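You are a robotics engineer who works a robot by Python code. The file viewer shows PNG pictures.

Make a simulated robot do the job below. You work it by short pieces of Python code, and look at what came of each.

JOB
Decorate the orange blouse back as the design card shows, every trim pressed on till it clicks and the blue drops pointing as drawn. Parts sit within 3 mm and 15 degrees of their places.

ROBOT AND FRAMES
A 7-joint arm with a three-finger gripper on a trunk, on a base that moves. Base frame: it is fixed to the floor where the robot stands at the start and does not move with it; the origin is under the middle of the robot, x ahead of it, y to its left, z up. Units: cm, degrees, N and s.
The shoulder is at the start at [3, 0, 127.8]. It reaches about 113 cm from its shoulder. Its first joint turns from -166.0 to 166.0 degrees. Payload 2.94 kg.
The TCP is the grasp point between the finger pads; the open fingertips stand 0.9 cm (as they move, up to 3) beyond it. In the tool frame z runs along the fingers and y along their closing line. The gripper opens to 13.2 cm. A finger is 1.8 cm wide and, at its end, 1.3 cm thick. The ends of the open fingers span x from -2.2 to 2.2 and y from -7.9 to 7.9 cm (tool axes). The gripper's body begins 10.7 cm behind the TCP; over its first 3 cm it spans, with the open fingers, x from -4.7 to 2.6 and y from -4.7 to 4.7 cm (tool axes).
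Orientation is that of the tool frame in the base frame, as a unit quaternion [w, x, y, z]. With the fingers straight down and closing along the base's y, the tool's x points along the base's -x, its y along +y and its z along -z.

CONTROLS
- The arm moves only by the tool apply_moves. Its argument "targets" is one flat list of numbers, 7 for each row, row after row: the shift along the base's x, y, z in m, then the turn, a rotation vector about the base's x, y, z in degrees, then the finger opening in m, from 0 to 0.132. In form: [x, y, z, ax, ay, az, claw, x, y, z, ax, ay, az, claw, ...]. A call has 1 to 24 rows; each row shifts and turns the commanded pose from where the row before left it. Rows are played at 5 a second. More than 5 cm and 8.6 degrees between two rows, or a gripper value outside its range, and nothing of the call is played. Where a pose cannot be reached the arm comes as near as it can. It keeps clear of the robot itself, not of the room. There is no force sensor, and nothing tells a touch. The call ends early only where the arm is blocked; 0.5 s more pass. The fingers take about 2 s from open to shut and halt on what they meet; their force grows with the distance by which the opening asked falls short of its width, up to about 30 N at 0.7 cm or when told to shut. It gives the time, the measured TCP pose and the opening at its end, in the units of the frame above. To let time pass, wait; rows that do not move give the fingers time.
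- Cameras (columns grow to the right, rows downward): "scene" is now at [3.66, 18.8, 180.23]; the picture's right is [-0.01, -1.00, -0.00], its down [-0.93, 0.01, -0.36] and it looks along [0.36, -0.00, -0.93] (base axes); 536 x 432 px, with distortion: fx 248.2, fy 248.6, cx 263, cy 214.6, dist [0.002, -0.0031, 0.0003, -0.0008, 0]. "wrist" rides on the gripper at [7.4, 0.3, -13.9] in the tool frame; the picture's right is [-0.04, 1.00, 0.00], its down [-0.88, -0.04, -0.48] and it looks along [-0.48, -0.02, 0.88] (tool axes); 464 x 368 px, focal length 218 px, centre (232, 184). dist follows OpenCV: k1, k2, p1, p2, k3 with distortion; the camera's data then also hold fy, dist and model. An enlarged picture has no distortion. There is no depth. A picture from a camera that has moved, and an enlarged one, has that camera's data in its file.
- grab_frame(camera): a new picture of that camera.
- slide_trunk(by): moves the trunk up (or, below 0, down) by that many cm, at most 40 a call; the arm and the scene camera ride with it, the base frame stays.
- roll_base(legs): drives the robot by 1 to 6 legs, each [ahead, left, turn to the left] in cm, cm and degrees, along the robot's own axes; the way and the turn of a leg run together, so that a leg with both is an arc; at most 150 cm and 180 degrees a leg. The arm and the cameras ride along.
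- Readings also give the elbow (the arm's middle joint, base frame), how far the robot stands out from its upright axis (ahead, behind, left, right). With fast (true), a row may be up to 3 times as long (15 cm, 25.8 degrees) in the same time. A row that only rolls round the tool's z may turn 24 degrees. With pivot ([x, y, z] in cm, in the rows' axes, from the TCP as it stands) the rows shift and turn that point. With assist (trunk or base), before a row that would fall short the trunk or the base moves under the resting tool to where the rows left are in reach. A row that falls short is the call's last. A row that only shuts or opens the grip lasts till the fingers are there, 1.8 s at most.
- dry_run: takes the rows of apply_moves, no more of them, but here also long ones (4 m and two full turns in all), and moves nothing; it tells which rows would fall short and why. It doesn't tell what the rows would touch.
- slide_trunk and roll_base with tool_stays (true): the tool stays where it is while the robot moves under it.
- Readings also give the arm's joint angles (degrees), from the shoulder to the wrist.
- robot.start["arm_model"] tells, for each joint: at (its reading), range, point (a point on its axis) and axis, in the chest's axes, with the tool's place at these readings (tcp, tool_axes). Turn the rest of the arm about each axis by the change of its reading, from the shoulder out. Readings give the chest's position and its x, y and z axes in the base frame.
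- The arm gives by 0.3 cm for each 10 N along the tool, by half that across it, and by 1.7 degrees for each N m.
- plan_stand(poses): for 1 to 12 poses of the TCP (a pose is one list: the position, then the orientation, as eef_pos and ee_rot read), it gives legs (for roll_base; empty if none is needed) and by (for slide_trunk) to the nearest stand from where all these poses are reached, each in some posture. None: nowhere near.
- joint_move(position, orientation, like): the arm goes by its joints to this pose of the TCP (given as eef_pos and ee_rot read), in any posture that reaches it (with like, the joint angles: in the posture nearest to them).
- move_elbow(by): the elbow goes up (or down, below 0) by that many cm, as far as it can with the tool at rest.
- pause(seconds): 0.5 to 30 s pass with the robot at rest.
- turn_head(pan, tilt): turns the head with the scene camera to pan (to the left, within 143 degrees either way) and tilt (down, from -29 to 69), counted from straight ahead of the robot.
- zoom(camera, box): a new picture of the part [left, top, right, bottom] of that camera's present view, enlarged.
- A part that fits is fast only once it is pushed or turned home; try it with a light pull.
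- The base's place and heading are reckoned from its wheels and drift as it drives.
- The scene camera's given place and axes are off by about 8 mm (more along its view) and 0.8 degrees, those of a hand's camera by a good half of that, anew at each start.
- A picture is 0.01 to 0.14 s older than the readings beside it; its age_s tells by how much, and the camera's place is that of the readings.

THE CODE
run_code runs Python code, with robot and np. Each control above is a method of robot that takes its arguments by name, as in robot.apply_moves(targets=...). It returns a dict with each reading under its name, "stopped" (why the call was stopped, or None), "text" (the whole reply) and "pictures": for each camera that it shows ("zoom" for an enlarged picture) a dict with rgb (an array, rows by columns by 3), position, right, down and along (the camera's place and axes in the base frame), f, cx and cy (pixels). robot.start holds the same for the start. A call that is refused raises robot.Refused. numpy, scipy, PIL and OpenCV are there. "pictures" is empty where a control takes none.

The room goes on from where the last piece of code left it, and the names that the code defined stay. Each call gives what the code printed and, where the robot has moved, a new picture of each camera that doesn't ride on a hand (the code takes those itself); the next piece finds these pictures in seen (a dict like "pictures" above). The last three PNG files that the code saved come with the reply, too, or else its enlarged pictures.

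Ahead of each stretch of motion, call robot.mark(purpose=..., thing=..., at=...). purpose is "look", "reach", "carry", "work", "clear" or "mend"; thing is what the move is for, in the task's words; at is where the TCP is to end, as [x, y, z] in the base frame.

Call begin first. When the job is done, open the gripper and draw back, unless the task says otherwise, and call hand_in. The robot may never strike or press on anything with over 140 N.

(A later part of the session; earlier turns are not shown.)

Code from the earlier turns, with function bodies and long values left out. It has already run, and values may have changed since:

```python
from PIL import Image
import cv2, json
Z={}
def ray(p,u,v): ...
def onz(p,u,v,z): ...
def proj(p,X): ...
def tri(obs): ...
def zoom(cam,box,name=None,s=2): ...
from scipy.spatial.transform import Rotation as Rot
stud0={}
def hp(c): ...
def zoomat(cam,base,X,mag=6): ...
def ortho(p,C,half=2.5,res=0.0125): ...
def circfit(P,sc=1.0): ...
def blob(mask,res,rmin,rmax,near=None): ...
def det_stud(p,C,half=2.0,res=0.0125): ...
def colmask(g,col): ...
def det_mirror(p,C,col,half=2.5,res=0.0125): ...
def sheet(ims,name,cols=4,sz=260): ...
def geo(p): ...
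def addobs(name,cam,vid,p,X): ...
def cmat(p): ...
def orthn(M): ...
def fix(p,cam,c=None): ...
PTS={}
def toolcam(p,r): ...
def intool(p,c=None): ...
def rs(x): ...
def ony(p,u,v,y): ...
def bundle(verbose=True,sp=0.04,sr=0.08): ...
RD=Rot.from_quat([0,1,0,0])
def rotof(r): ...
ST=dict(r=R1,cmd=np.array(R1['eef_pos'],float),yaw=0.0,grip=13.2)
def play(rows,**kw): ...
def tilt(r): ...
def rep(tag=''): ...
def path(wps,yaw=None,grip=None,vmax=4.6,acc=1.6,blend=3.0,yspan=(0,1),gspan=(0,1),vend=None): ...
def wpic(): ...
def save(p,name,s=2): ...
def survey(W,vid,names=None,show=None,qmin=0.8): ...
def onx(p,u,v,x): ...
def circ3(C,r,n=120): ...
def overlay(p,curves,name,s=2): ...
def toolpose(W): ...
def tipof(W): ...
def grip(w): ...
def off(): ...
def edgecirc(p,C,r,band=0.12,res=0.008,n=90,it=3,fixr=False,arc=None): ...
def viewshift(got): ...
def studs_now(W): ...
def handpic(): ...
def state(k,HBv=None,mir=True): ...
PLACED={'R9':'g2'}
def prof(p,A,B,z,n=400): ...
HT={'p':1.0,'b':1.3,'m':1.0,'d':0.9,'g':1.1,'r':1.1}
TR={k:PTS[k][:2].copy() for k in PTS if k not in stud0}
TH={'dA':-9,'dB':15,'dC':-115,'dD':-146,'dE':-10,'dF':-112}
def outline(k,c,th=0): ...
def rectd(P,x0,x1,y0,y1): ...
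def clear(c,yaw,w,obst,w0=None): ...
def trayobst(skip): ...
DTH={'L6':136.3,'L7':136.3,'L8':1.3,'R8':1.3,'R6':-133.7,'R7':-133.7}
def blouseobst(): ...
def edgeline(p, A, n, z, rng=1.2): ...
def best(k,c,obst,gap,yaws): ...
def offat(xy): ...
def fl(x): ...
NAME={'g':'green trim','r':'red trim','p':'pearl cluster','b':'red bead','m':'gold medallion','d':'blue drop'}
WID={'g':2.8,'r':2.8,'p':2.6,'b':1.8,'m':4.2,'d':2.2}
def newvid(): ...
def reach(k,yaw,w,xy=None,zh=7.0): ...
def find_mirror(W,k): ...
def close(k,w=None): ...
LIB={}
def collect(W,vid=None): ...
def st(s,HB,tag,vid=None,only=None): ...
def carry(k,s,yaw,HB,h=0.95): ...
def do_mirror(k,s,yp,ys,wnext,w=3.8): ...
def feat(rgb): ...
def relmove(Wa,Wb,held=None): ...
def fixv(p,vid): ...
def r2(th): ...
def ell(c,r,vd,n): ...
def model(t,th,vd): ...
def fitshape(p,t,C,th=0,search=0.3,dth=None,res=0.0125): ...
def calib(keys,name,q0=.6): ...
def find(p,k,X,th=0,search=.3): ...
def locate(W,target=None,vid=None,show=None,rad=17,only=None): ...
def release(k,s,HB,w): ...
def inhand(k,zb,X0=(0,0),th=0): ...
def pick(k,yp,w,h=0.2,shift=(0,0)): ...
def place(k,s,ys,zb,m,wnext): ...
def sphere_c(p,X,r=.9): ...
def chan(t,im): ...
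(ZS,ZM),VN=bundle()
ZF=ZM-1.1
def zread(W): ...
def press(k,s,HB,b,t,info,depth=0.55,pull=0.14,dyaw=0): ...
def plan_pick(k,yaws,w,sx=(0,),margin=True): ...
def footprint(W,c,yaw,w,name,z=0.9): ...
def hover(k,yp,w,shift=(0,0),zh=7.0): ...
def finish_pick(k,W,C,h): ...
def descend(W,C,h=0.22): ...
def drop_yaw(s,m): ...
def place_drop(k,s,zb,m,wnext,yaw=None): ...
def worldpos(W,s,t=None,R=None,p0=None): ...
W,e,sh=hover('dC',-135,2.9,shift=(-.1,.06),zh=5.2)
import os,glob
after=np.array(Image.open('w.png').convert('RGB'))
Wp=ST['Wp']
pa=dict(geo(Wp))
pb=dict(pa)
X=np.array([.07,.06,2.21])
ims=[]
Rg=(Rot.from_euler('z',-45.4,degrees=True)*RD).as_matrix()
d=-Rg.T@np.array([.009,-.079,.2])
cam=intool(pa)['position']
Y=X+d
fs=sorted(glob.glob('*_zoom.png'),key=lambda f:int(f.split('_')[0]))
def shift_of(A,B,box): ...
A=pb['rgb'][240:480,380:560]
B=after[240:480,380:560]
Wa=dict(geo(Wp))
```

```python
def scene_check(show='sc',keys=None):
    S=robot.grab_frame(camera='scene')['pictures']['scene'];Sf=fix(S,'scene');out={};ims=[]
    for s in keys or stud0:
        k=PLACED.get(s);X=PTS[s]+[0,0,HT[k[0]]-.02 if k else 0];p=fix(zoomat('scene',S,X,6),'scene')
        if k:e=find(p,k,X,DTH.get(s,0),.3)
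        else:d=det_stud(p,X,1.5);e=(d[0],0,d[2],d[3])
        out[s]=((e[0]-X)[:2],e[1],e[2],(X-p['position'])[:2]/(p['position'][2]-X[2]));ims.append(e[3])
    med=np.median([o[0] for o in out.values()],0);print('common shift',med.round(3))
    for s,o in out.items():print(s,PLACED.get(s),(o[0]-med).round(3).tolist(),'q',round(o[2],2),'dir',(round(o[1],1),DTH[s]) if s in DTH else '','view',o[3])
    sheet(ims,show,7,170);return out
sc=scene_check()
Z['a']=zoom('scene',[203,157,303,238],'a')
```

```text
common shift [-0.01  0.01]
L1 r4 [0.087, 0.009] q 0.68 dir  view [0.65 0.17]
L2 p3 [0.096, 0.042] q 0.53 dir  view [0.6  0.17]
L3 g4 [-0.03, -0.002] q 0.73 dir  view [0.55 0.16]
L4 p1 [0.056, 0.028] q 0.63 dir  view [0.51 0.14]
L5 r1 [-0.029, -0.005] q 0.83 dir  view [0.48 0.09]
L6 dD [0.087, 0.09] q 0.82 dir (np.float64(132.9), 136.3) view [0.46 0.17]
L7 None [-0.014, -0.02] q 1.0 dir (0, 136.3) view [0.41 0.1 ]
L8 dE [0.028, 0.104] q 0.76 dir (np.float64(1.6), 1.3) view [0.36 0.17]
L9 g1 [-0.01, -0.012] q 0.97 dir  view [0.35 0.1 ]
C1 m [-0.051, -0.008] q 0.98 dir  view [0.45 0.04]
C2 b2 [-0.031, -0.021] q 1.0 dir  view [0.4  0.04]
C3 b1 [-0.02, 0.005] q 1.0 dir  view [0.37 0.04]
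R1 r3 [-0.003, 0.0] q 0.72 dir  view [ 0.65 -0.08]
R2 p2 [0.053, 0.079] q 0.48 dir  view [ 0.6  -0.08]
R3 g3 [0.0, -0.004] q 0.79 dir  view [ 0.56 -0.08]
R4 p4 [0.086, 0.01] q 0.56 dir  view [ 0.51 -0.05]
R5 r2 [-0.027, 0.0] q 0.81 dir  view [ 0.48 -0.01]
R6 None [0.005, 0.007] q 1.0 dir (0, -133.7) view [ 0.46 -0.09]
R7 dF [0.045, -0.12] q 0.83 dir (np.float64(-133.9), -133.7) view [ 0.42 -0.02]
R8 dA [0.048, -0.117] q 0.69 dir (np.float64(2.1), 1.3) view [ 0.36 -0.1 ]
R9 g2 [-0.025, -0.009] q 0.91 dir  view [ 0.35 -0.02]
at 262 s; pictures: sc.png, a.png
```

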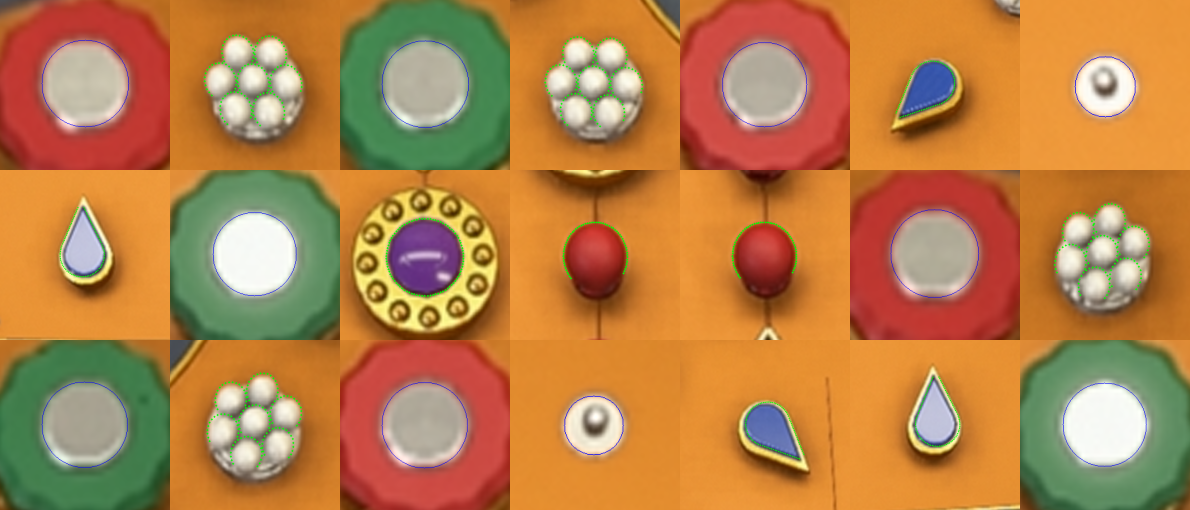

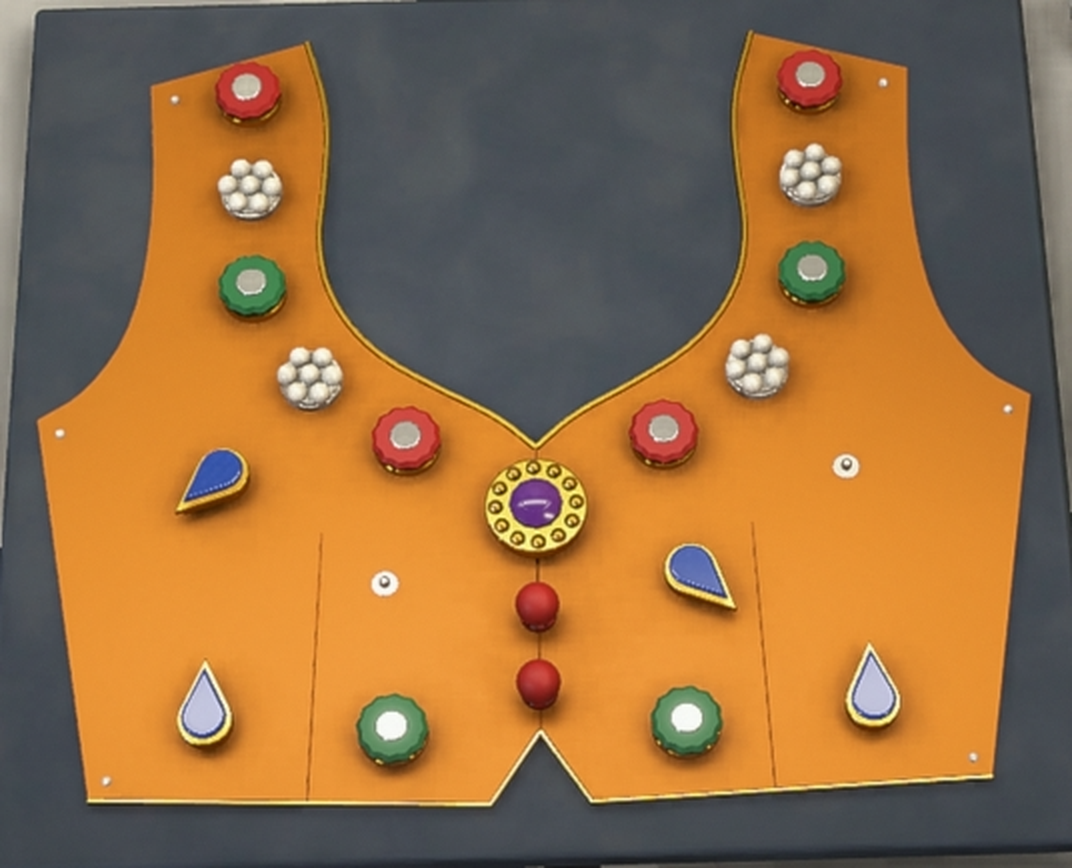

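```python
OM=np.array([-.15,.66,.2])
W=wpic();zb,m=finish_pick('dC',W,e[0]+np.r_[sh,0]+[.03,0,0],.25);print(drop_yaw('R6',m))
```

```text
descend [-0.05 -0.27 -2.07] offset here [-0.27  0.71  0.16]
down t 263.0 pos [37.37, 2.33, 81.53] pos-cmd [-0.19  0.61  0.27] w 2.9 yaw -135.0 tilt [ 0.15 -0.06  0.13]
tips above floor 0.29
closed t 264.4 pos [37.38, 2.43, 81.52] pos-cmd [-0.18  0.71  0.26] w 2.13 yaw -135.0 tilt [ 0.26 -0.02  0.03]
zb 3.276 (array([-0.17, -0.08,  2.25]), np.float64(166.6045516858361), np.float64(0.8404255319148937))
-147.0954483141639
at 264 s; pictures: scene, a.png, det.png, b.png
```

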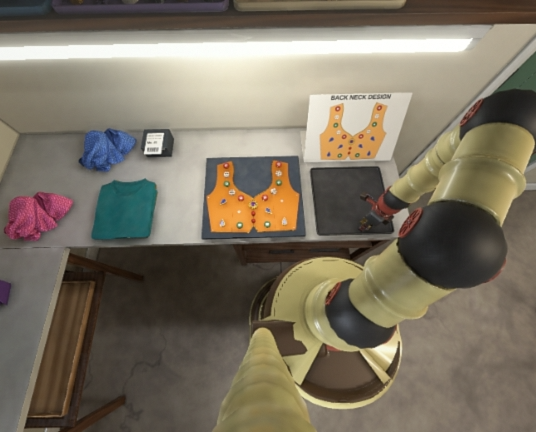

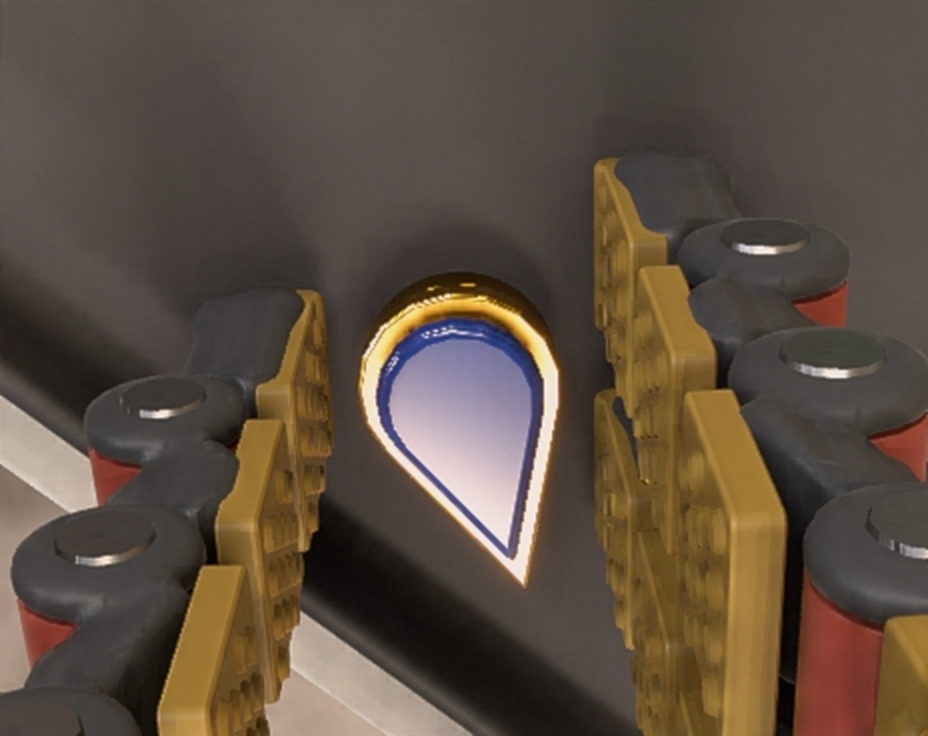

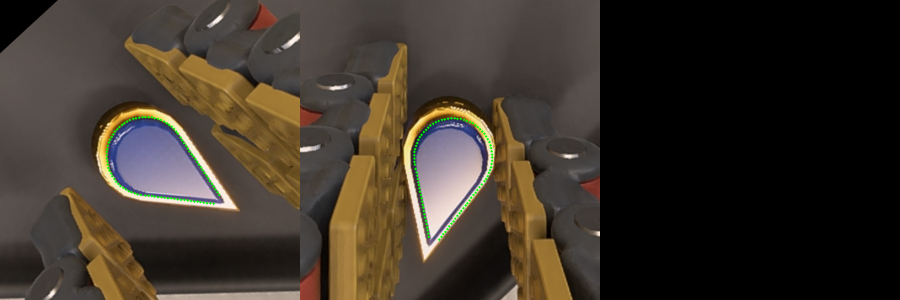

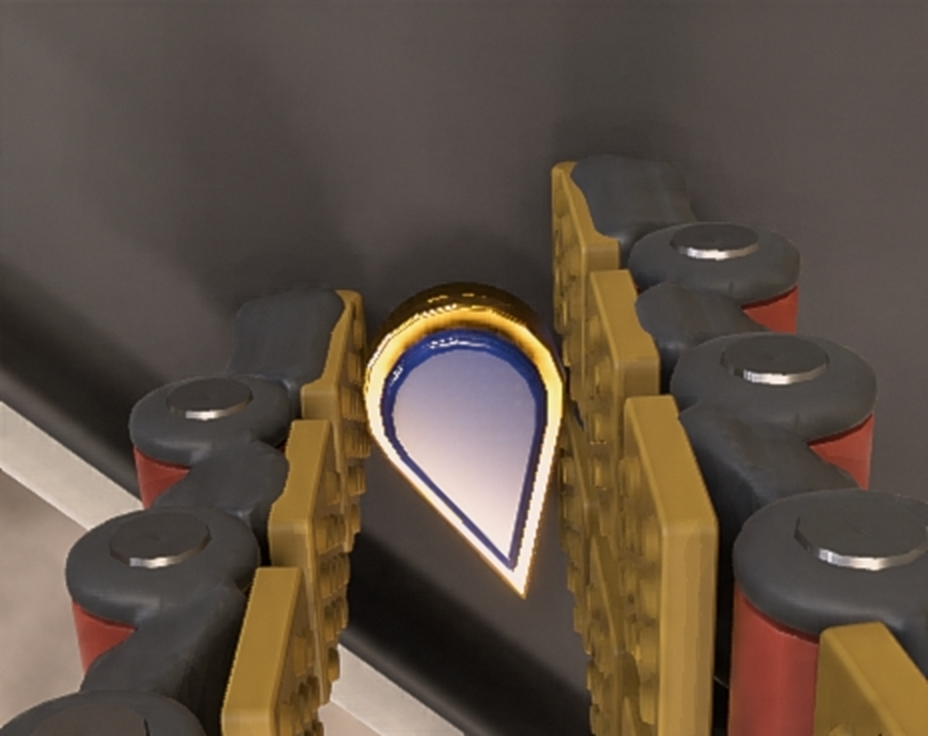

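```python
_chan2=chan
def chan(t,im):
    if t!='d':return _chan2(t,im)
    g=np.log(cv2.GaussianBlur(im.astype('f4'),(0,0),1.5)+25);return .35*g[...,2]-1.1*g[...,0]
m=inhand('dC',zb,th=167);print(m[:3],drop_yaw('R6',m));ST['ims'][1]=m[3];Image.fromarray(m[3]).save('m.png')
for k,i in(('dE',0),('dE',1),('dD',2),('dD',6)):
    v,p=LIB[k][i];print(k,fitshape(fixv(p,v),'d',np.array([*TR[k],ZF+1.03]),TH[k])[:3],TR[k])
for p in(pb,pa):print(fitshape(intool(p),'d',np.array([.07,.06,2.21]),0,.45)[:3])
sc=scene_check(keys=['L3','L5','L9','R5','R9','R6','L7','L6','L8','R7','R8'])
```

```text
(array([-0.17,  0.01,  2.25]), np.float64(166.96862396814763), np.float64(0.9787234042553191)) -146.73137603185236
dE (array([48.29, 15.92, 79.22]), np.float64(-12.612270342163587), np.float64(0.9787234042553191)) [48.27 15.9 ]
dE (array([48.29, 15.93, 79.22]), np.float64(-12.573771569191516), np.float64(0.9787234042553191)) [48.27 15.9 ]
dD (array([52.68, -4.76, 79.22]), np.float64(-148.31986561344684), np.float64(1.0)) [52.67 -4.77]
dD (array([52.69, -4.77, 79.22]), np.float64(-148.3981655725531), np.float64(0.9893617021276596)) [52.67 -4.77]
(array([0.05, 0.02, 2.21]), np.float64(-0.11139297852907126), np.float64(0.9468085106382979))
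(array([0.11, 0.1 , 2.21]), np.float64(0.6294517936979073), np.float64(0.9787234042553191))
common shift [-0.03 -0.  ]
L3 g4 [-0.008, 0.0] q 0.82 dir  view [0.55 0.16]
L5 r1 [-0.028, 0.0] q 0.83 dir  view [0.48 0.09]
L9 g1 [0.004, -0.008] q 0.97 dir  view [0.35 0.1 ]
R5 r2 [-0.024, 0.012] q 0.77 dir  view [ 0.48 -0.01]
R9 g2 [-0.016, -0.009] q 0.9 dir  view [ 0.35 -0.02]
R6 None [0.0, -0.006] q 1.0 dir (0, -133.7) view [ 0.46 -0.09]
L7 None [-0.002, -0.018] q 1.0 dir (0, 136.3) view [0.41 0.1 ]
L6 dD [0.08, 0.016] q 0.99 dir (np.float64(134.9), 136.3) view [0.46 0.17]
L8 dE [0.012, 0.011] q 0.99 dir (np.float64(2.0), 1.3) view [0.36 0.17]
R7 dF [0.013, -0.013] q 0.99 dir (np.float64(-134.6), -133.7) view [ 0.42 -0.02]
R8 dA [0.035, 0.008] q 1.0 dir (np.float64(1.3), 1.3) view [ 0.36 -0.1 ]
at 264 s; pictures: m.png, sc.png
```

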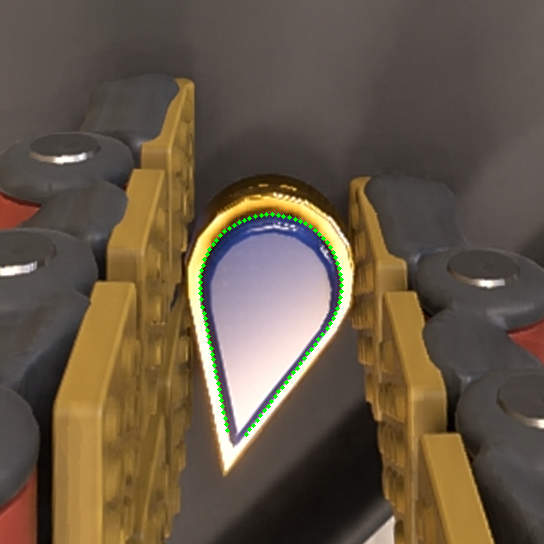

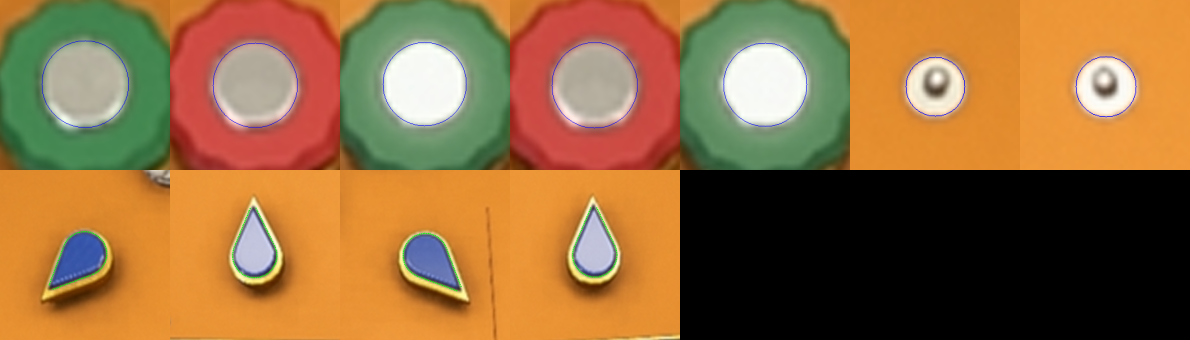

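```python
SUS={'L1','L6'}
_locate=locate
def locate(W,target=None,vid=None,show=None,rad=17,only=None):
    return _locate(W,target,vid,show,rad,[k for k in (only or stud0) if k not in SUS])
press.__defaults__=(0.55,0.105,0)
def release(k,s,HB,w):
    robot.mark(purpose='clear',thing=NAME[k[0]],at=fl(ST['r']['eef_pos']))
    g=ST['grip'];play([[0,0,-.15,0,0,0,g],[0,0,0,0,0,0,w]])
    W=wpic();mv,n=relmove(ST['Wp'],W);PLACED[s]=k;print('  moved on release (after easing 0.15)',mv.round(3).tolist(),'width',ST['r']['gripper_width'])
    was=s in SUS;SUS.add(s);t,R,info=locate(W);SUS.discard(s);ST['loc']=(W,t,R)
    for q in PLACED:
        u,v=proj(fix(W,'wrist'),PTS[q])
        if 10<u<454 and 10<v<310:
            o=worldpos(W,q,t,R)
            if o[2]>.55:print('   ',q,o[0][:2].round(3).tolist(),'dir',round(o[1],1),'q',round(o[2],2),'view',o[3],'as height',round(o[0][:2]@o[3]/(o[3]@o[3]),2))
place_drop('dC','R6',zb,m,3.1);print(ST['r']['joint angles'])
```

```text
clearance (2.28, 'R4')
over t 267.9 bottom-stud [0.008, 0.14, 1.106] t-cmd [-0.084, 0.717, 0.297] w 2.13 ['R3', 'R5', 'R7', 'R9'] e 0.026 read [49.59, 36.95, 84.33]
(array([-0.17,  0.02,  2.25]), np.float64(166.97406139061337), np.float64(1.0))
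direction error 0.0
pressed t 268.9 bottom-stud [-0.013, -0.009, -0.069] t-cmd [-0.09, 0.709, 0.838] w 2.13 ['R3', 'R5', 'R7', 'R9'] e 0.023 read [49.63, 36.94, 83.21]
  sank [-0.03, -0.147, -1.166] 10726 by landmarks [-0.016, -0.149, -1.175]
  free offset 0.274
  moved in pull [0.003, -0.003, 0.0]
held True
  moved on release (after easing 0.15) [0.046, -0.033, -0.048] width 3.15
    R9 [-0.085, -0.002] dir 0 q 0.98 view [-1.12  0.18] as height 0.07
    R5 [-0.017, 0.015] dir 0 q 0.73 view [-0.32  0.23] as height 0.06
    R3 [-0.008, -0.001] dir 0 q 0.92 view [ 0.15 -0.17] as height -0.02
    C1 [-0.013, 0.017] dir 0.0 q 0.7 view [-0.54  0.56] as height 0.03
    C2 [-0.014, 0.009] dir 0.0 q 1.0 view [-0.83  0.56] as height 0.02
    C3 [-0.004, 0.001] dir 0.0 q 0.97 view [-1.05  0.56] as height 0.0
    R8 [-0.093, -0.013] dir 1.7 q 0.68 view [-1.06 -0.29] as height 0.08
    R7 [-0.033, 0.002] dir -135.2 q 0.94 view [-0.7   0.16] as height 0.05
    R6 [-0.031, -0.056] dir -133.7 q 1.0 view [-0.4  -0.25] as height 0.12
[-12.3, 29.0, 45.1, 92.2, 0.1, 13.5, 158.8]
at 271 s; pictures: scene, det.png, w.png
```

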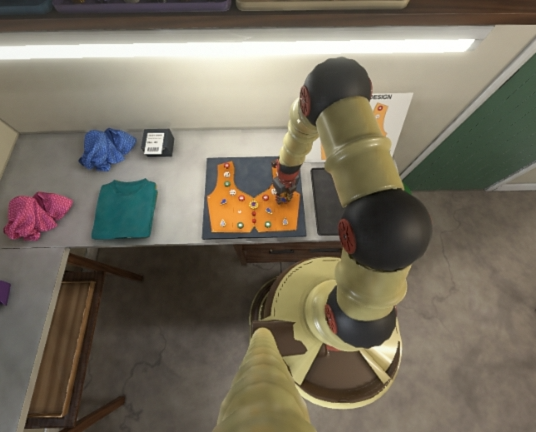

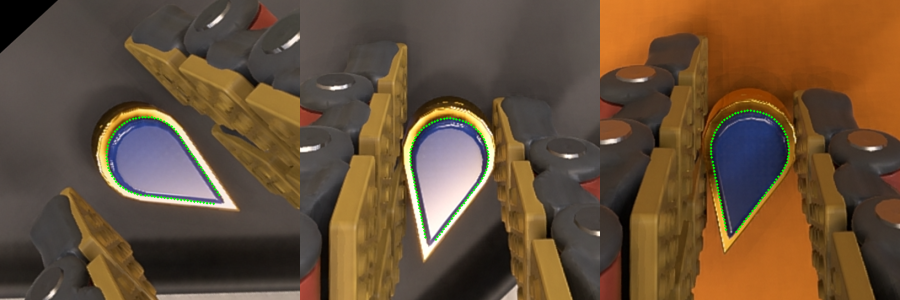

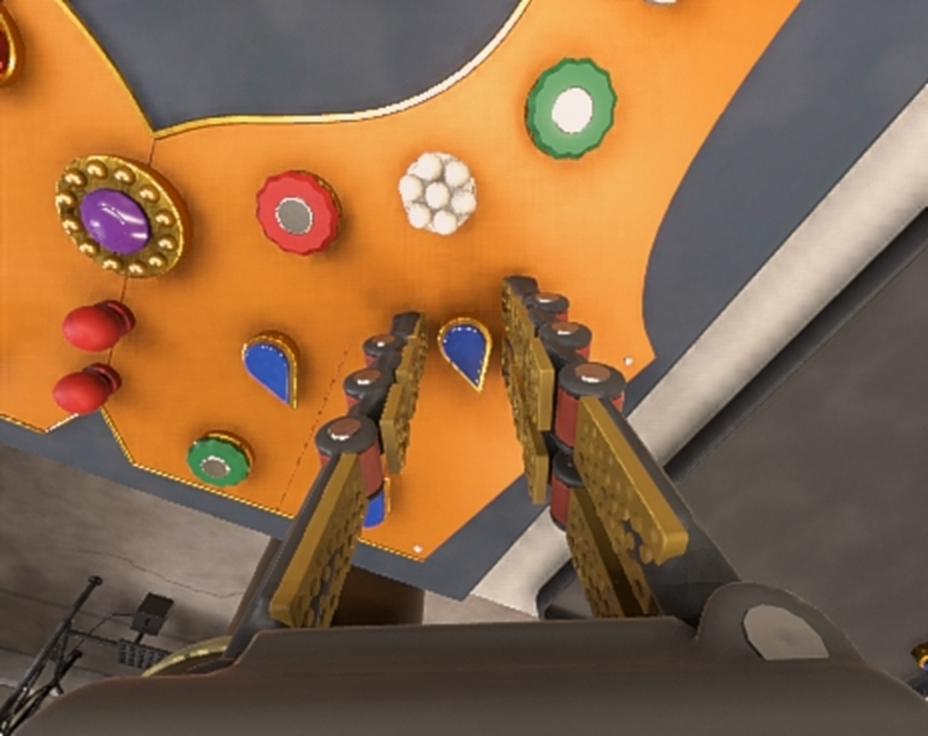

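```python
def stayed(k,zb,m):
    W=wpic();mv,_=relmove(ST['Wp'],W);R=toolpose(W)[1];X=ST['HB']-[0,0,HT[k[0]]];d=-R.T@mv;cam=intool(W)['position'];Y=X+d
    exp=cam+(Y-cam)*(X[2]-cam[2])/(Y[2]-cam[2]);now=inhand(k,zb,exp[:2],m[1]);print('was',X.round(3).tolist(),'expected',exp.round(3).tolist(),'now',now[0].round(3).tolist(),round(now[2],2))
    up=lambda a:np.array(Image.fromarray(a).resize((928,736),Image.LANCZOS));A,B=up(ST['Wp']['rgb']),up(W['rgb'])
    u,v=2*proj(intool(W),X);print('trim shift px',shift_of(A,B,(int(u-22),int(v-22),int(u+22),int(v+22))),'expected',(2*(proj(intool(W),exp)-proj(intool(W),X))).round(2))
stayed('dC',zb,m)
```

```text
was [-0.169, 0.015, 2.246] expected [-0.211, -0.033, 2.246] now [-0.277, -0.002, 2.246] 0.99
trim shift px (np.float32(-0.75), np.float32(1.99), 0.706) expected [-1.16  1.01]
at 271 s; pictures: 1428_zoom.png
```

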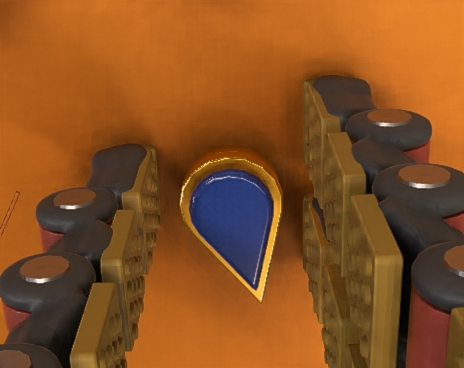

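```python
try:sc=scene_check(keys=['L3','L5','L9','R9','L7','L6','L8','R7','R8','R6'])
except Exception as ex:print(ex)
Z['a']=zoom('scene',[250,170,310,220],'a')
W=wpic();Z['b']=zoom('wrist',[110,135,270,215],'b')
```

```text
common shift [-0.02 -0.  ]
L3 g4 [-0.017, 0.015] q 0.88 dir  view [0.55 0.16]
L5 r1 [-0.023, 0.001] q 0.9 dir  view [0.48 0.09]
L9 g1 [-0.01, -0.004] q 0.92 dir  view [0.35 0.09]
R9 g2 [-0.002, 0.009] q 0.9 dir  view [ 0.35 -0.03]
L7 None [-0.017, 0.001] q 1.0 dir (0, 136.3) view [0.41 0.1 ]
L6 dD [0.091, 0.003] q 1.0 dir (np.float64(134.7), 136.3) view [0.46 0.16]
L8 dE [0.018, -0.011] q 0.97 dir (np.float64(2.4), 1.3) view [0.35 0.17]
R7 dF [0.002, -0.001] q 0.99 dir (np.float64(-134.6), -133.7) view [ 0.42 -0.03]
R8 dA [0.022, -0.025] q 0.99 dir (np.float64(1.7), 1.3) view [ 0.36 -0.1 ]
R6 dC [0.08, -0.036] q 0.82 dir (np.float64(-133.4), -133.7) view [ 0.47 -0.09]
at 271 s; pictures: sc.png, a.png, b.png
```

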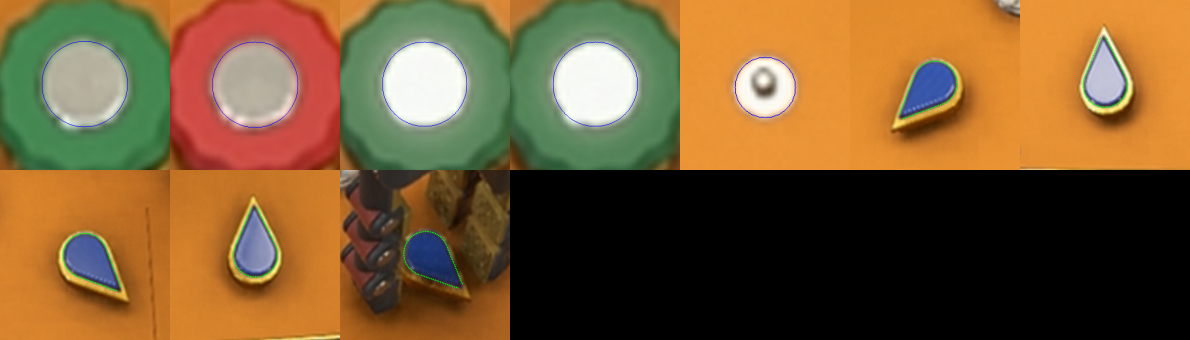

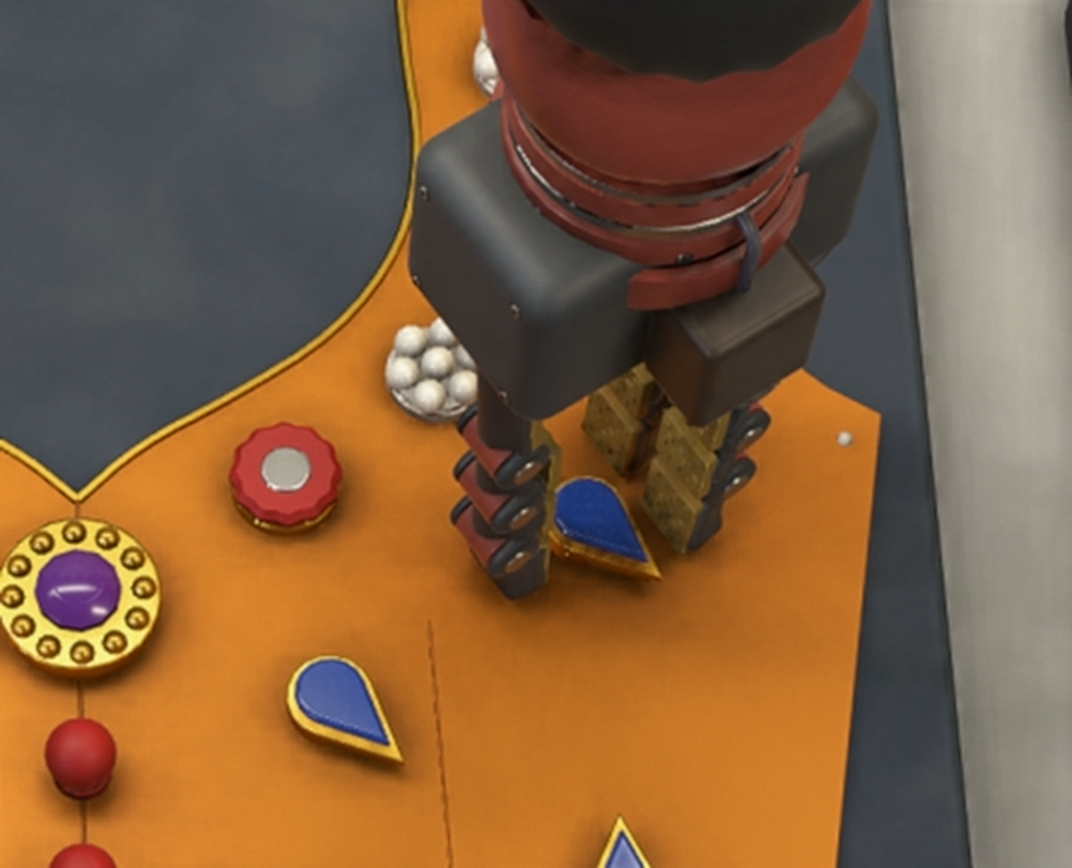

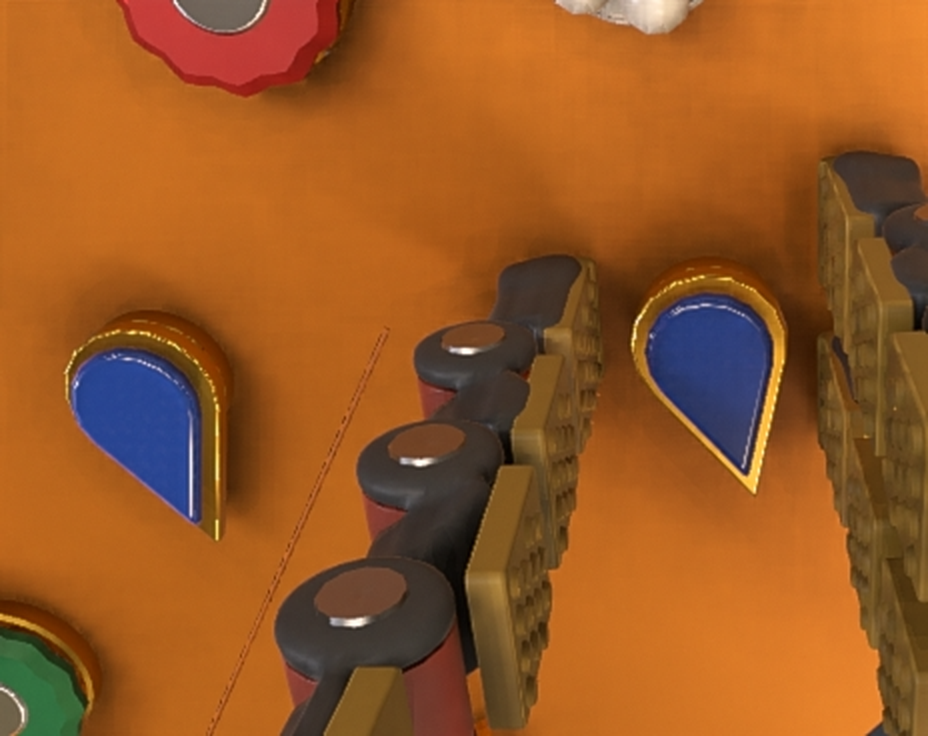

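```python
SUS.add('R6')
def regrip(k,s,th0=0):
    robot.mark(purpose='mend',thing=NAME[k[0]],at=fl(ST['r']['eef_pos']))
    grip(WID[k[0]]-.9);W=wpic();t,R,info=locate(W);zb=t[2]-(ZS-.06+.16)
    m=inhand(k,zb,th=th0);print('zb',round(zb,3),m[:3],'w',ST['r']['gripper_width'],info['k']);return zb,m
def lift_press(k,s,zb,m,depth=.75):
    g=ST['grip'];HB=m[0]+[0,0,HT[k[0]]];ST['HB']=HB
    play([[0,0,.4,0,0,0,g],[0,0,.35,0,0,0,g]]);b,t,R,info=st(s,HB,'clear');m2=inhand(k,zb,m[0][:2],m[1]);print(m2[:3])
    W0_=wpic();c0=ST['cmd'].copy();D=b[2]+.06+depth
    play([[-b[0],-b[1],-.15*D,0,0,0,g],[0,0,-.3*D,0,0,0,g],[0,0,-.32*D,0,0,0,g],[0,0,-.23*D,0,0,0,g],[0,0,0,0,0,0,g]])
    st(s,HB,'pressed');W1_=wpic();mv,n=relmove(W0_,W1_);print('sank',mv.round(3).tolist(),inhand(k,zb,m[0][:2],m[1])[:3])
    ST['W1']=W1_;ST['neutral']=c0[2]+mv[2];print('press depth',round(ST['neutral']-ST['cmd'][2],3))
def pull_to(x,hold=3):
    g=ST['grip'];dz=ST['neutral']+x-ST['cmd'][2]
    rows=[[0,0,dz*.6,0,0,0,g],[0,0,dz*.4,0,0,0,g]] if dz>.3 else [[0,0,dz,0,0,0,g]]
    play(rows+[[0,0,0,0,0,0,g]]*hold);ST['Wp']=wpic();mv,n=relmove(ST['W1'],ST['Wp']);print('pull',x,'t',ST['r']['time'],'moved',mv.round(3).tolist());return mv[2]<.03
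zb,m=regrip('dC','R6',167);lift_press('dC','R6',zb,m)
robot.mark(purpose='work',thing='blue drop',at=fl(ST['r']['eef_pos']))
ok=pull_to(.13)
```

```text
zb 3.086 (array([-0.13,  0.02,  2.06]), np.float64(167.43919999475176), np.float64(1.0)) w 2.17 ['R3', 'R5', 'R7', 'R9']
clear t 272.6 bottom-stud [0.071, 0.007, 0.788] t-cmd [-0.036, 0.717, 0.19] w 2.17 ['R3', 'R5', 'R7', 'R9'] e 0.03 read [49.6, 36.91, 83.9]
(array([-0.13,  0.02,  2.06]), np.float64(167.42987872347803), np.float64(1.0))
pressed t 273.7 bottom-stud [0.004, -0.003, -0.026] t-cmd [-0.025, 0.715, 0.974] w 2.17 ['R3', 'R5', 'R7', 'R9'] e 0.032 read [49.45, 36.94, 82.96]
sank [-0.069, -0.012, -0.799] (array([-0.14,  0.02,  2.06]), np.float64(167.4940536024619), np.float64(1.0))
press depth 0.799
pull 0.13 t 274.8 moved [0.026, -0.027, 0.167]
at 275 s; pictures: scene, 1477_zoom.png, 1478_zoom.png, 1480_zoom.png
```

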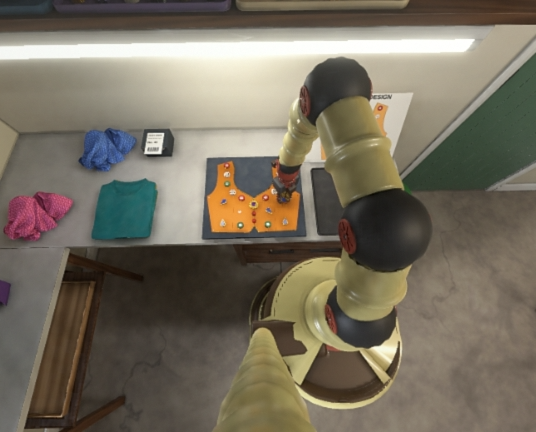

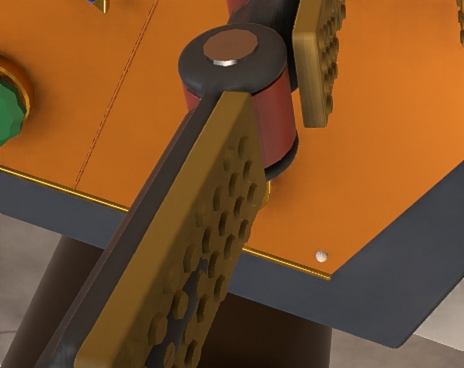

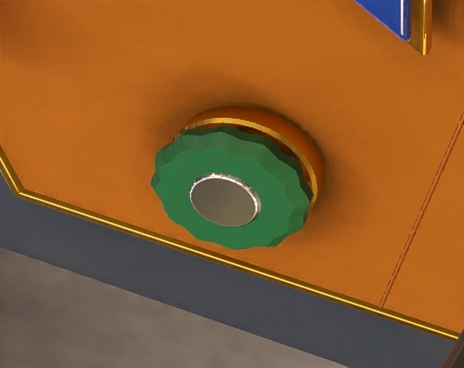

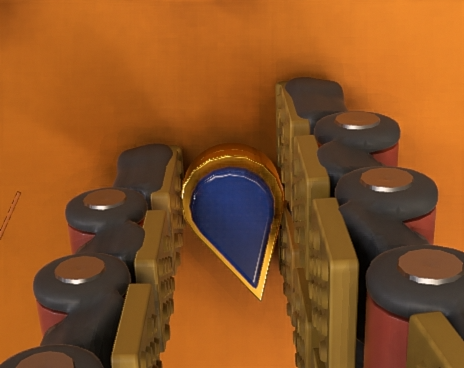

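```python
robot.mark(purpose='mend',thing='blue drop',at=fl(ST['r']['eef_pos']))
lift_press('dC','R6',zb,m,depth=.62)
robot.mark(purpose='work',thing='blue drop',at=fl(ST['r']['eef_pos']))
ok=pull_to(.06,hold=2)
if ok:
    robot.mark(purpose='clear',thing='blue drop',at=fl(ST['r']['eef_pos']));grip(3.1);print('hand moved on release',relmove(ST['Wp'],wpic())[0].round(3).tolist());stayed('dC',zb,m)
    sc=scene_check(keys=['L3','L5','L9','R9','L7','L6','L8','R7','R8','R6'])
```

```text
clear t 275.5 bottom-stud [-0.04, -0.055, 0.823] t-cmd [-0.072, 0.658, 0.144] w 2.17 ['R3', 'R5', 'R7', 'R9'] e 0.019 read [49.5, 36.82, 83.92]
(array([-0.14,  0.02,  2.06]), np.float64(167.46997537261956), np.float64(1.0))
pressed t 276.6 bottom-stud [-0.004, -0.002, -0.033] t-cmd [-0.072, 0.662, 0.79] w 2.17 ['R3', 'R5', 'R7', 'R9'] e 0.029 read [49.6, 36.91, 83.18]
sank [0.022, 0.06, -0.854] (array([-0.14,  0.02,  2.06]), np.float64(167.477232692578), np.float64(1.0))
press depth 0.649
pull 0.06 t 277.5 moved [-0.0, -0.002, 0.003]
hand moved on release [0.083, -0.006, 0.109]
was [-0.133, 0.017, 2.056] expected [-0.159, -0.05, 2.056] now [-0.152, -0.036, 2.056] 1.0
trim shift px (np.float32(-1.75), np.float32(-0.24), 0.69) expected [-1.65  0.66]
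common shift [-0.03 -0.01]
L3 g4 [0.001, -0.004] q 0.84 dir  view [0.55 0.16]
L5 r1 [-0.024, 0.008] q 0.77 dir  view [0.48 0.09]
L9 g1 [-0.018, 0.003] q 0.93 dir  view [0.35 0.09]
R9 g2 [0.001, 0.021] q 0.84 dir  view [ 0.35 -0.03]
L7 None [-0.009, -0.004] q 1.0 dir (0, 136.3) view [0.41 0.1 ]
L6 dD [0.09, 0.015] q 0.97 dir (np.float64(134.7), 136.3) view [0.46 0.16]
L8 dE [0.013, -0.003] q 0.99 dir (np.float64(2.6), 1.3) view [0.35 0.17]
R7 dF [-0.001, 0.01] q 1.0 dir (np.float64(-134.8), -133.7) view [ 0.42 -0.03]
R8 dA [0.024, -0.013] q 1.0 dir (np.float64(1.6), 1.3) view [ 0.36 -0.1 ]
R6 dC [-0.01, -0.004] q 0.86 dir (np.float64(-134.5), -133.7) view [ 0.47 -0.09]
at 279 s; pictures: scene, sc.png
```

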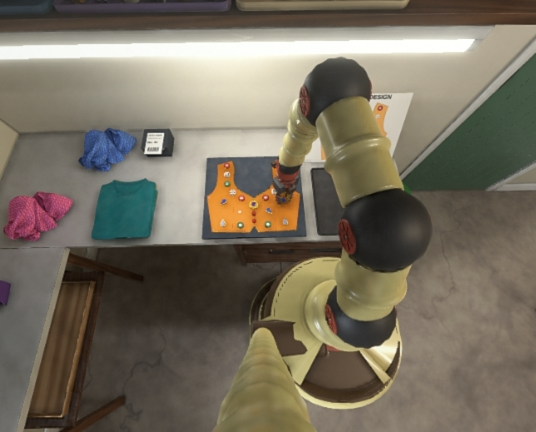

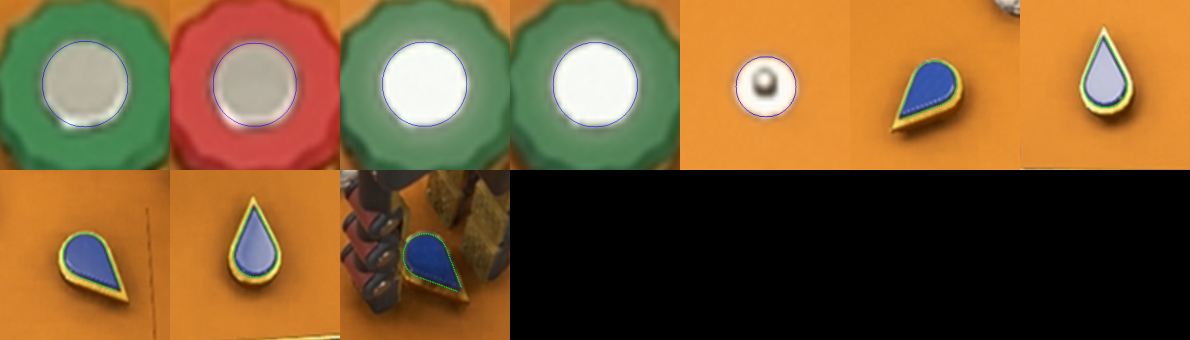

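```python
SUS.discard('R6')
print(clear(TR['dB'],-178.5,2.9,trayobst('dB')))
W,e,sh=hover('dB',-178.5,2.8,shift=(0,0),zh=5.2);TH['dB']=e[1];print(ST['r']['joint angles'])
sc=scene_check()
```

```text
(0.35, 'rim')
hover t 282.3 pos [44.59, -6.92, 83.56] pos-cmd [0.02 0.54 0.29] w 2.8 yaw -178.5 tilt [ 0.23  0.   -0.01]
(array([44.05, -6.93, 79.22]), np.float64(12.897379800401296), np.float64(0.9787234042553191)) [44.32 -6.97]
[39.0, 33.7, 41.6, 84.9, 0.6, 19.7, 138.9]
common shift [-0.03 -0.01]
L1 r4 [0.062, 0.045] q 0.82 dir  view [0.65 0.17]
L2 p3 [0.07, 0.027] q 0.57 dir  view [0.6  0.17]
L3 g4 [0.014, -0.011] q 0.86 dir  view [0.55 0.16]
L4 p1 [0.03, 0.016] q 0.59 dir  view [0.51 0.14]
L5 r1 [-0.008, -0.016] q 0.84 dir  view [0.48 0.1 ]
L6 dD [0.071, 0.026] q 0.99 dir (np.float64(134.5), 136.3) view [0.46 0.17]
L7 None [-0.018, -0.003] q 1.0 dir (0, 136.3) view [0.41 0.1 ]
L8 dE [-0.001, 0.008] q 1.0 dir (np.float64(2.5), 1.3) view [0.35 0.17]
L9 g1 [0.007, -0.014] q 0.97 dir  view [0.35 0.1 ]
C1 m [-0.021, -0.013] q 1.0 dir  view [0.45 0.04]
C2 b2 [-0.021, -0.014] q 1.0 dir  view [0.4  0.04]
C3 b1 [-0.019, -0.017] q 1.0 dir  view [0.37 0.04]
R1 r3 [0.017, 0.026] q 0.82 dir  view [ 0.65 -0.08]
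R2 p2 [0.118, 0.048] q 0.53 dir  view [ 0.6  -0.08]
R3 g3 [-0.005, 0.019] q 0.78 dir  view [ 0.56 -0.08]
R4 p4 [0.092, 0.013] q 0.64 dir  view [ 0.51 -0.05]
R5 r2 [-0.013, 0.002] q 0.81 dir  view [ 0.48 -0.01]
R6 dC [-0.001, 0.0] q 1.0 dir (np.float64(-134.0), -133.7) view [ 0.47 -0.09]
R7 dF [0.0, -0.001] q 0.99 dir (np.float64(-134.5), -133.7) view [ 0.42 -0.02]
R8 dA [0.019, -0.004] q 0.99 dir (np.float64(1.4), 1.3) view [ 0.36 -0.09]
R9 g2 [-0.004, -0.024] q 0.84 dir  view [ 0.35 -0.02]
at 282 s; pictures: scene, fp.png, sc.png
```

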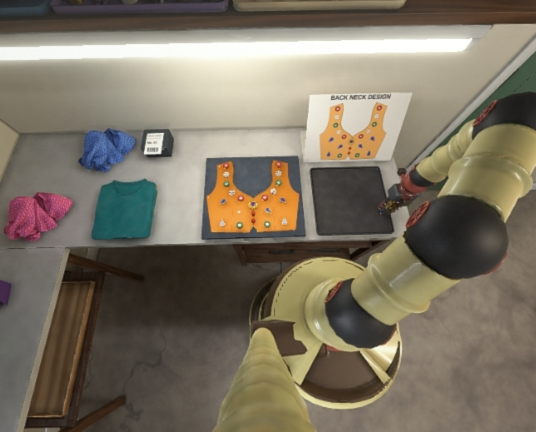

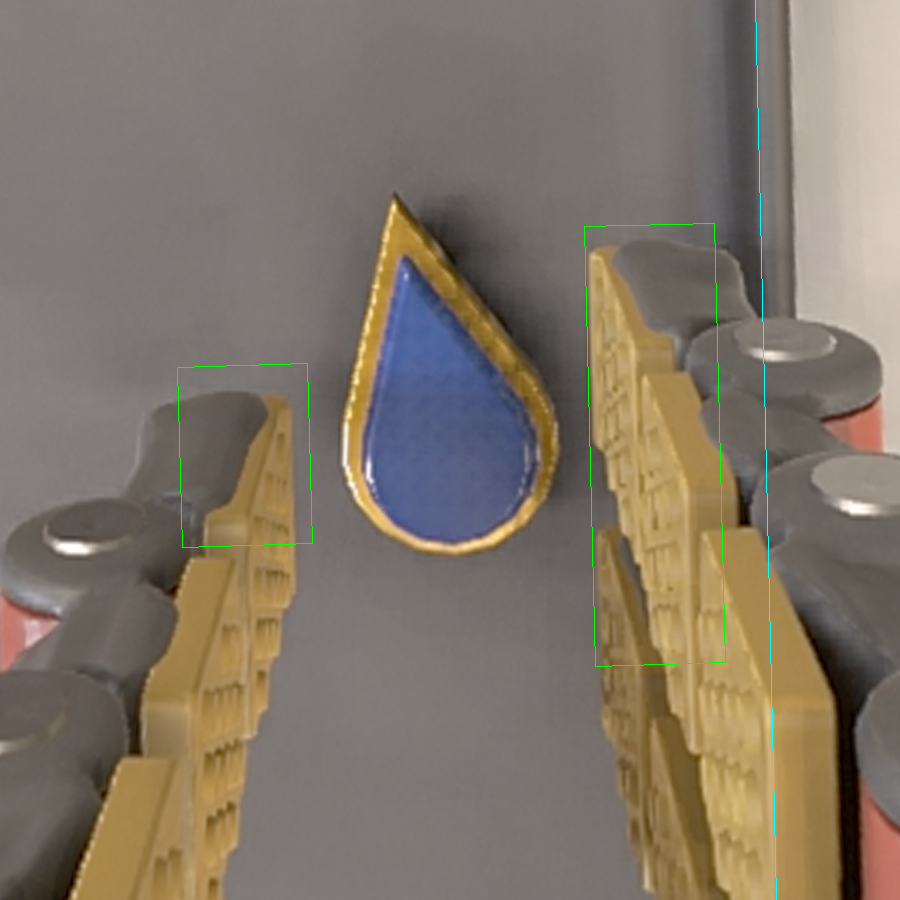

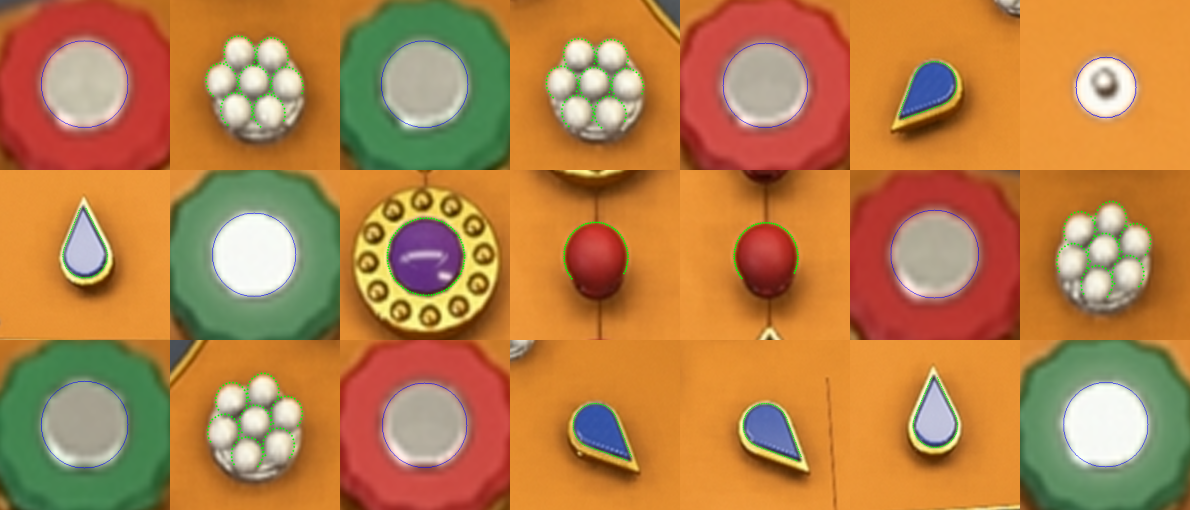

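```python
OM=np.array([-.08,.62,.22])
W=wpic();zb,m=finish_pick('dB',W,e[0]+[0,.02,0],.22);print(drop_yaw('L7',m))
```

```text
descend [-0.21 -0.06 -2.01] offset here [-0.16  0.57  0.21]
down t 283.3 pos [44.23, -6.82, 81.45] pos-cmd [-0.13  0.71  0.18] w 2.8 yaw -178.5 tilt [ 0.23  0.   -0.01]
tips above floor 0.2
closed t 285.0 pos [44.27, -6.9, 81.52] pos-cmd [-0.09  0.63  0.25] w 2.15 yaw -178.5 tilt [ 0.11  0.12 -0.01]
zb 3.263 (array([0.09, 0.03, 2.23]), np.float64(-12.517178167821442), np.float64(0.9361702127659575))
-56.21717816782143
at 285 s; pictures: scene, a.png, det.png, b.png
```

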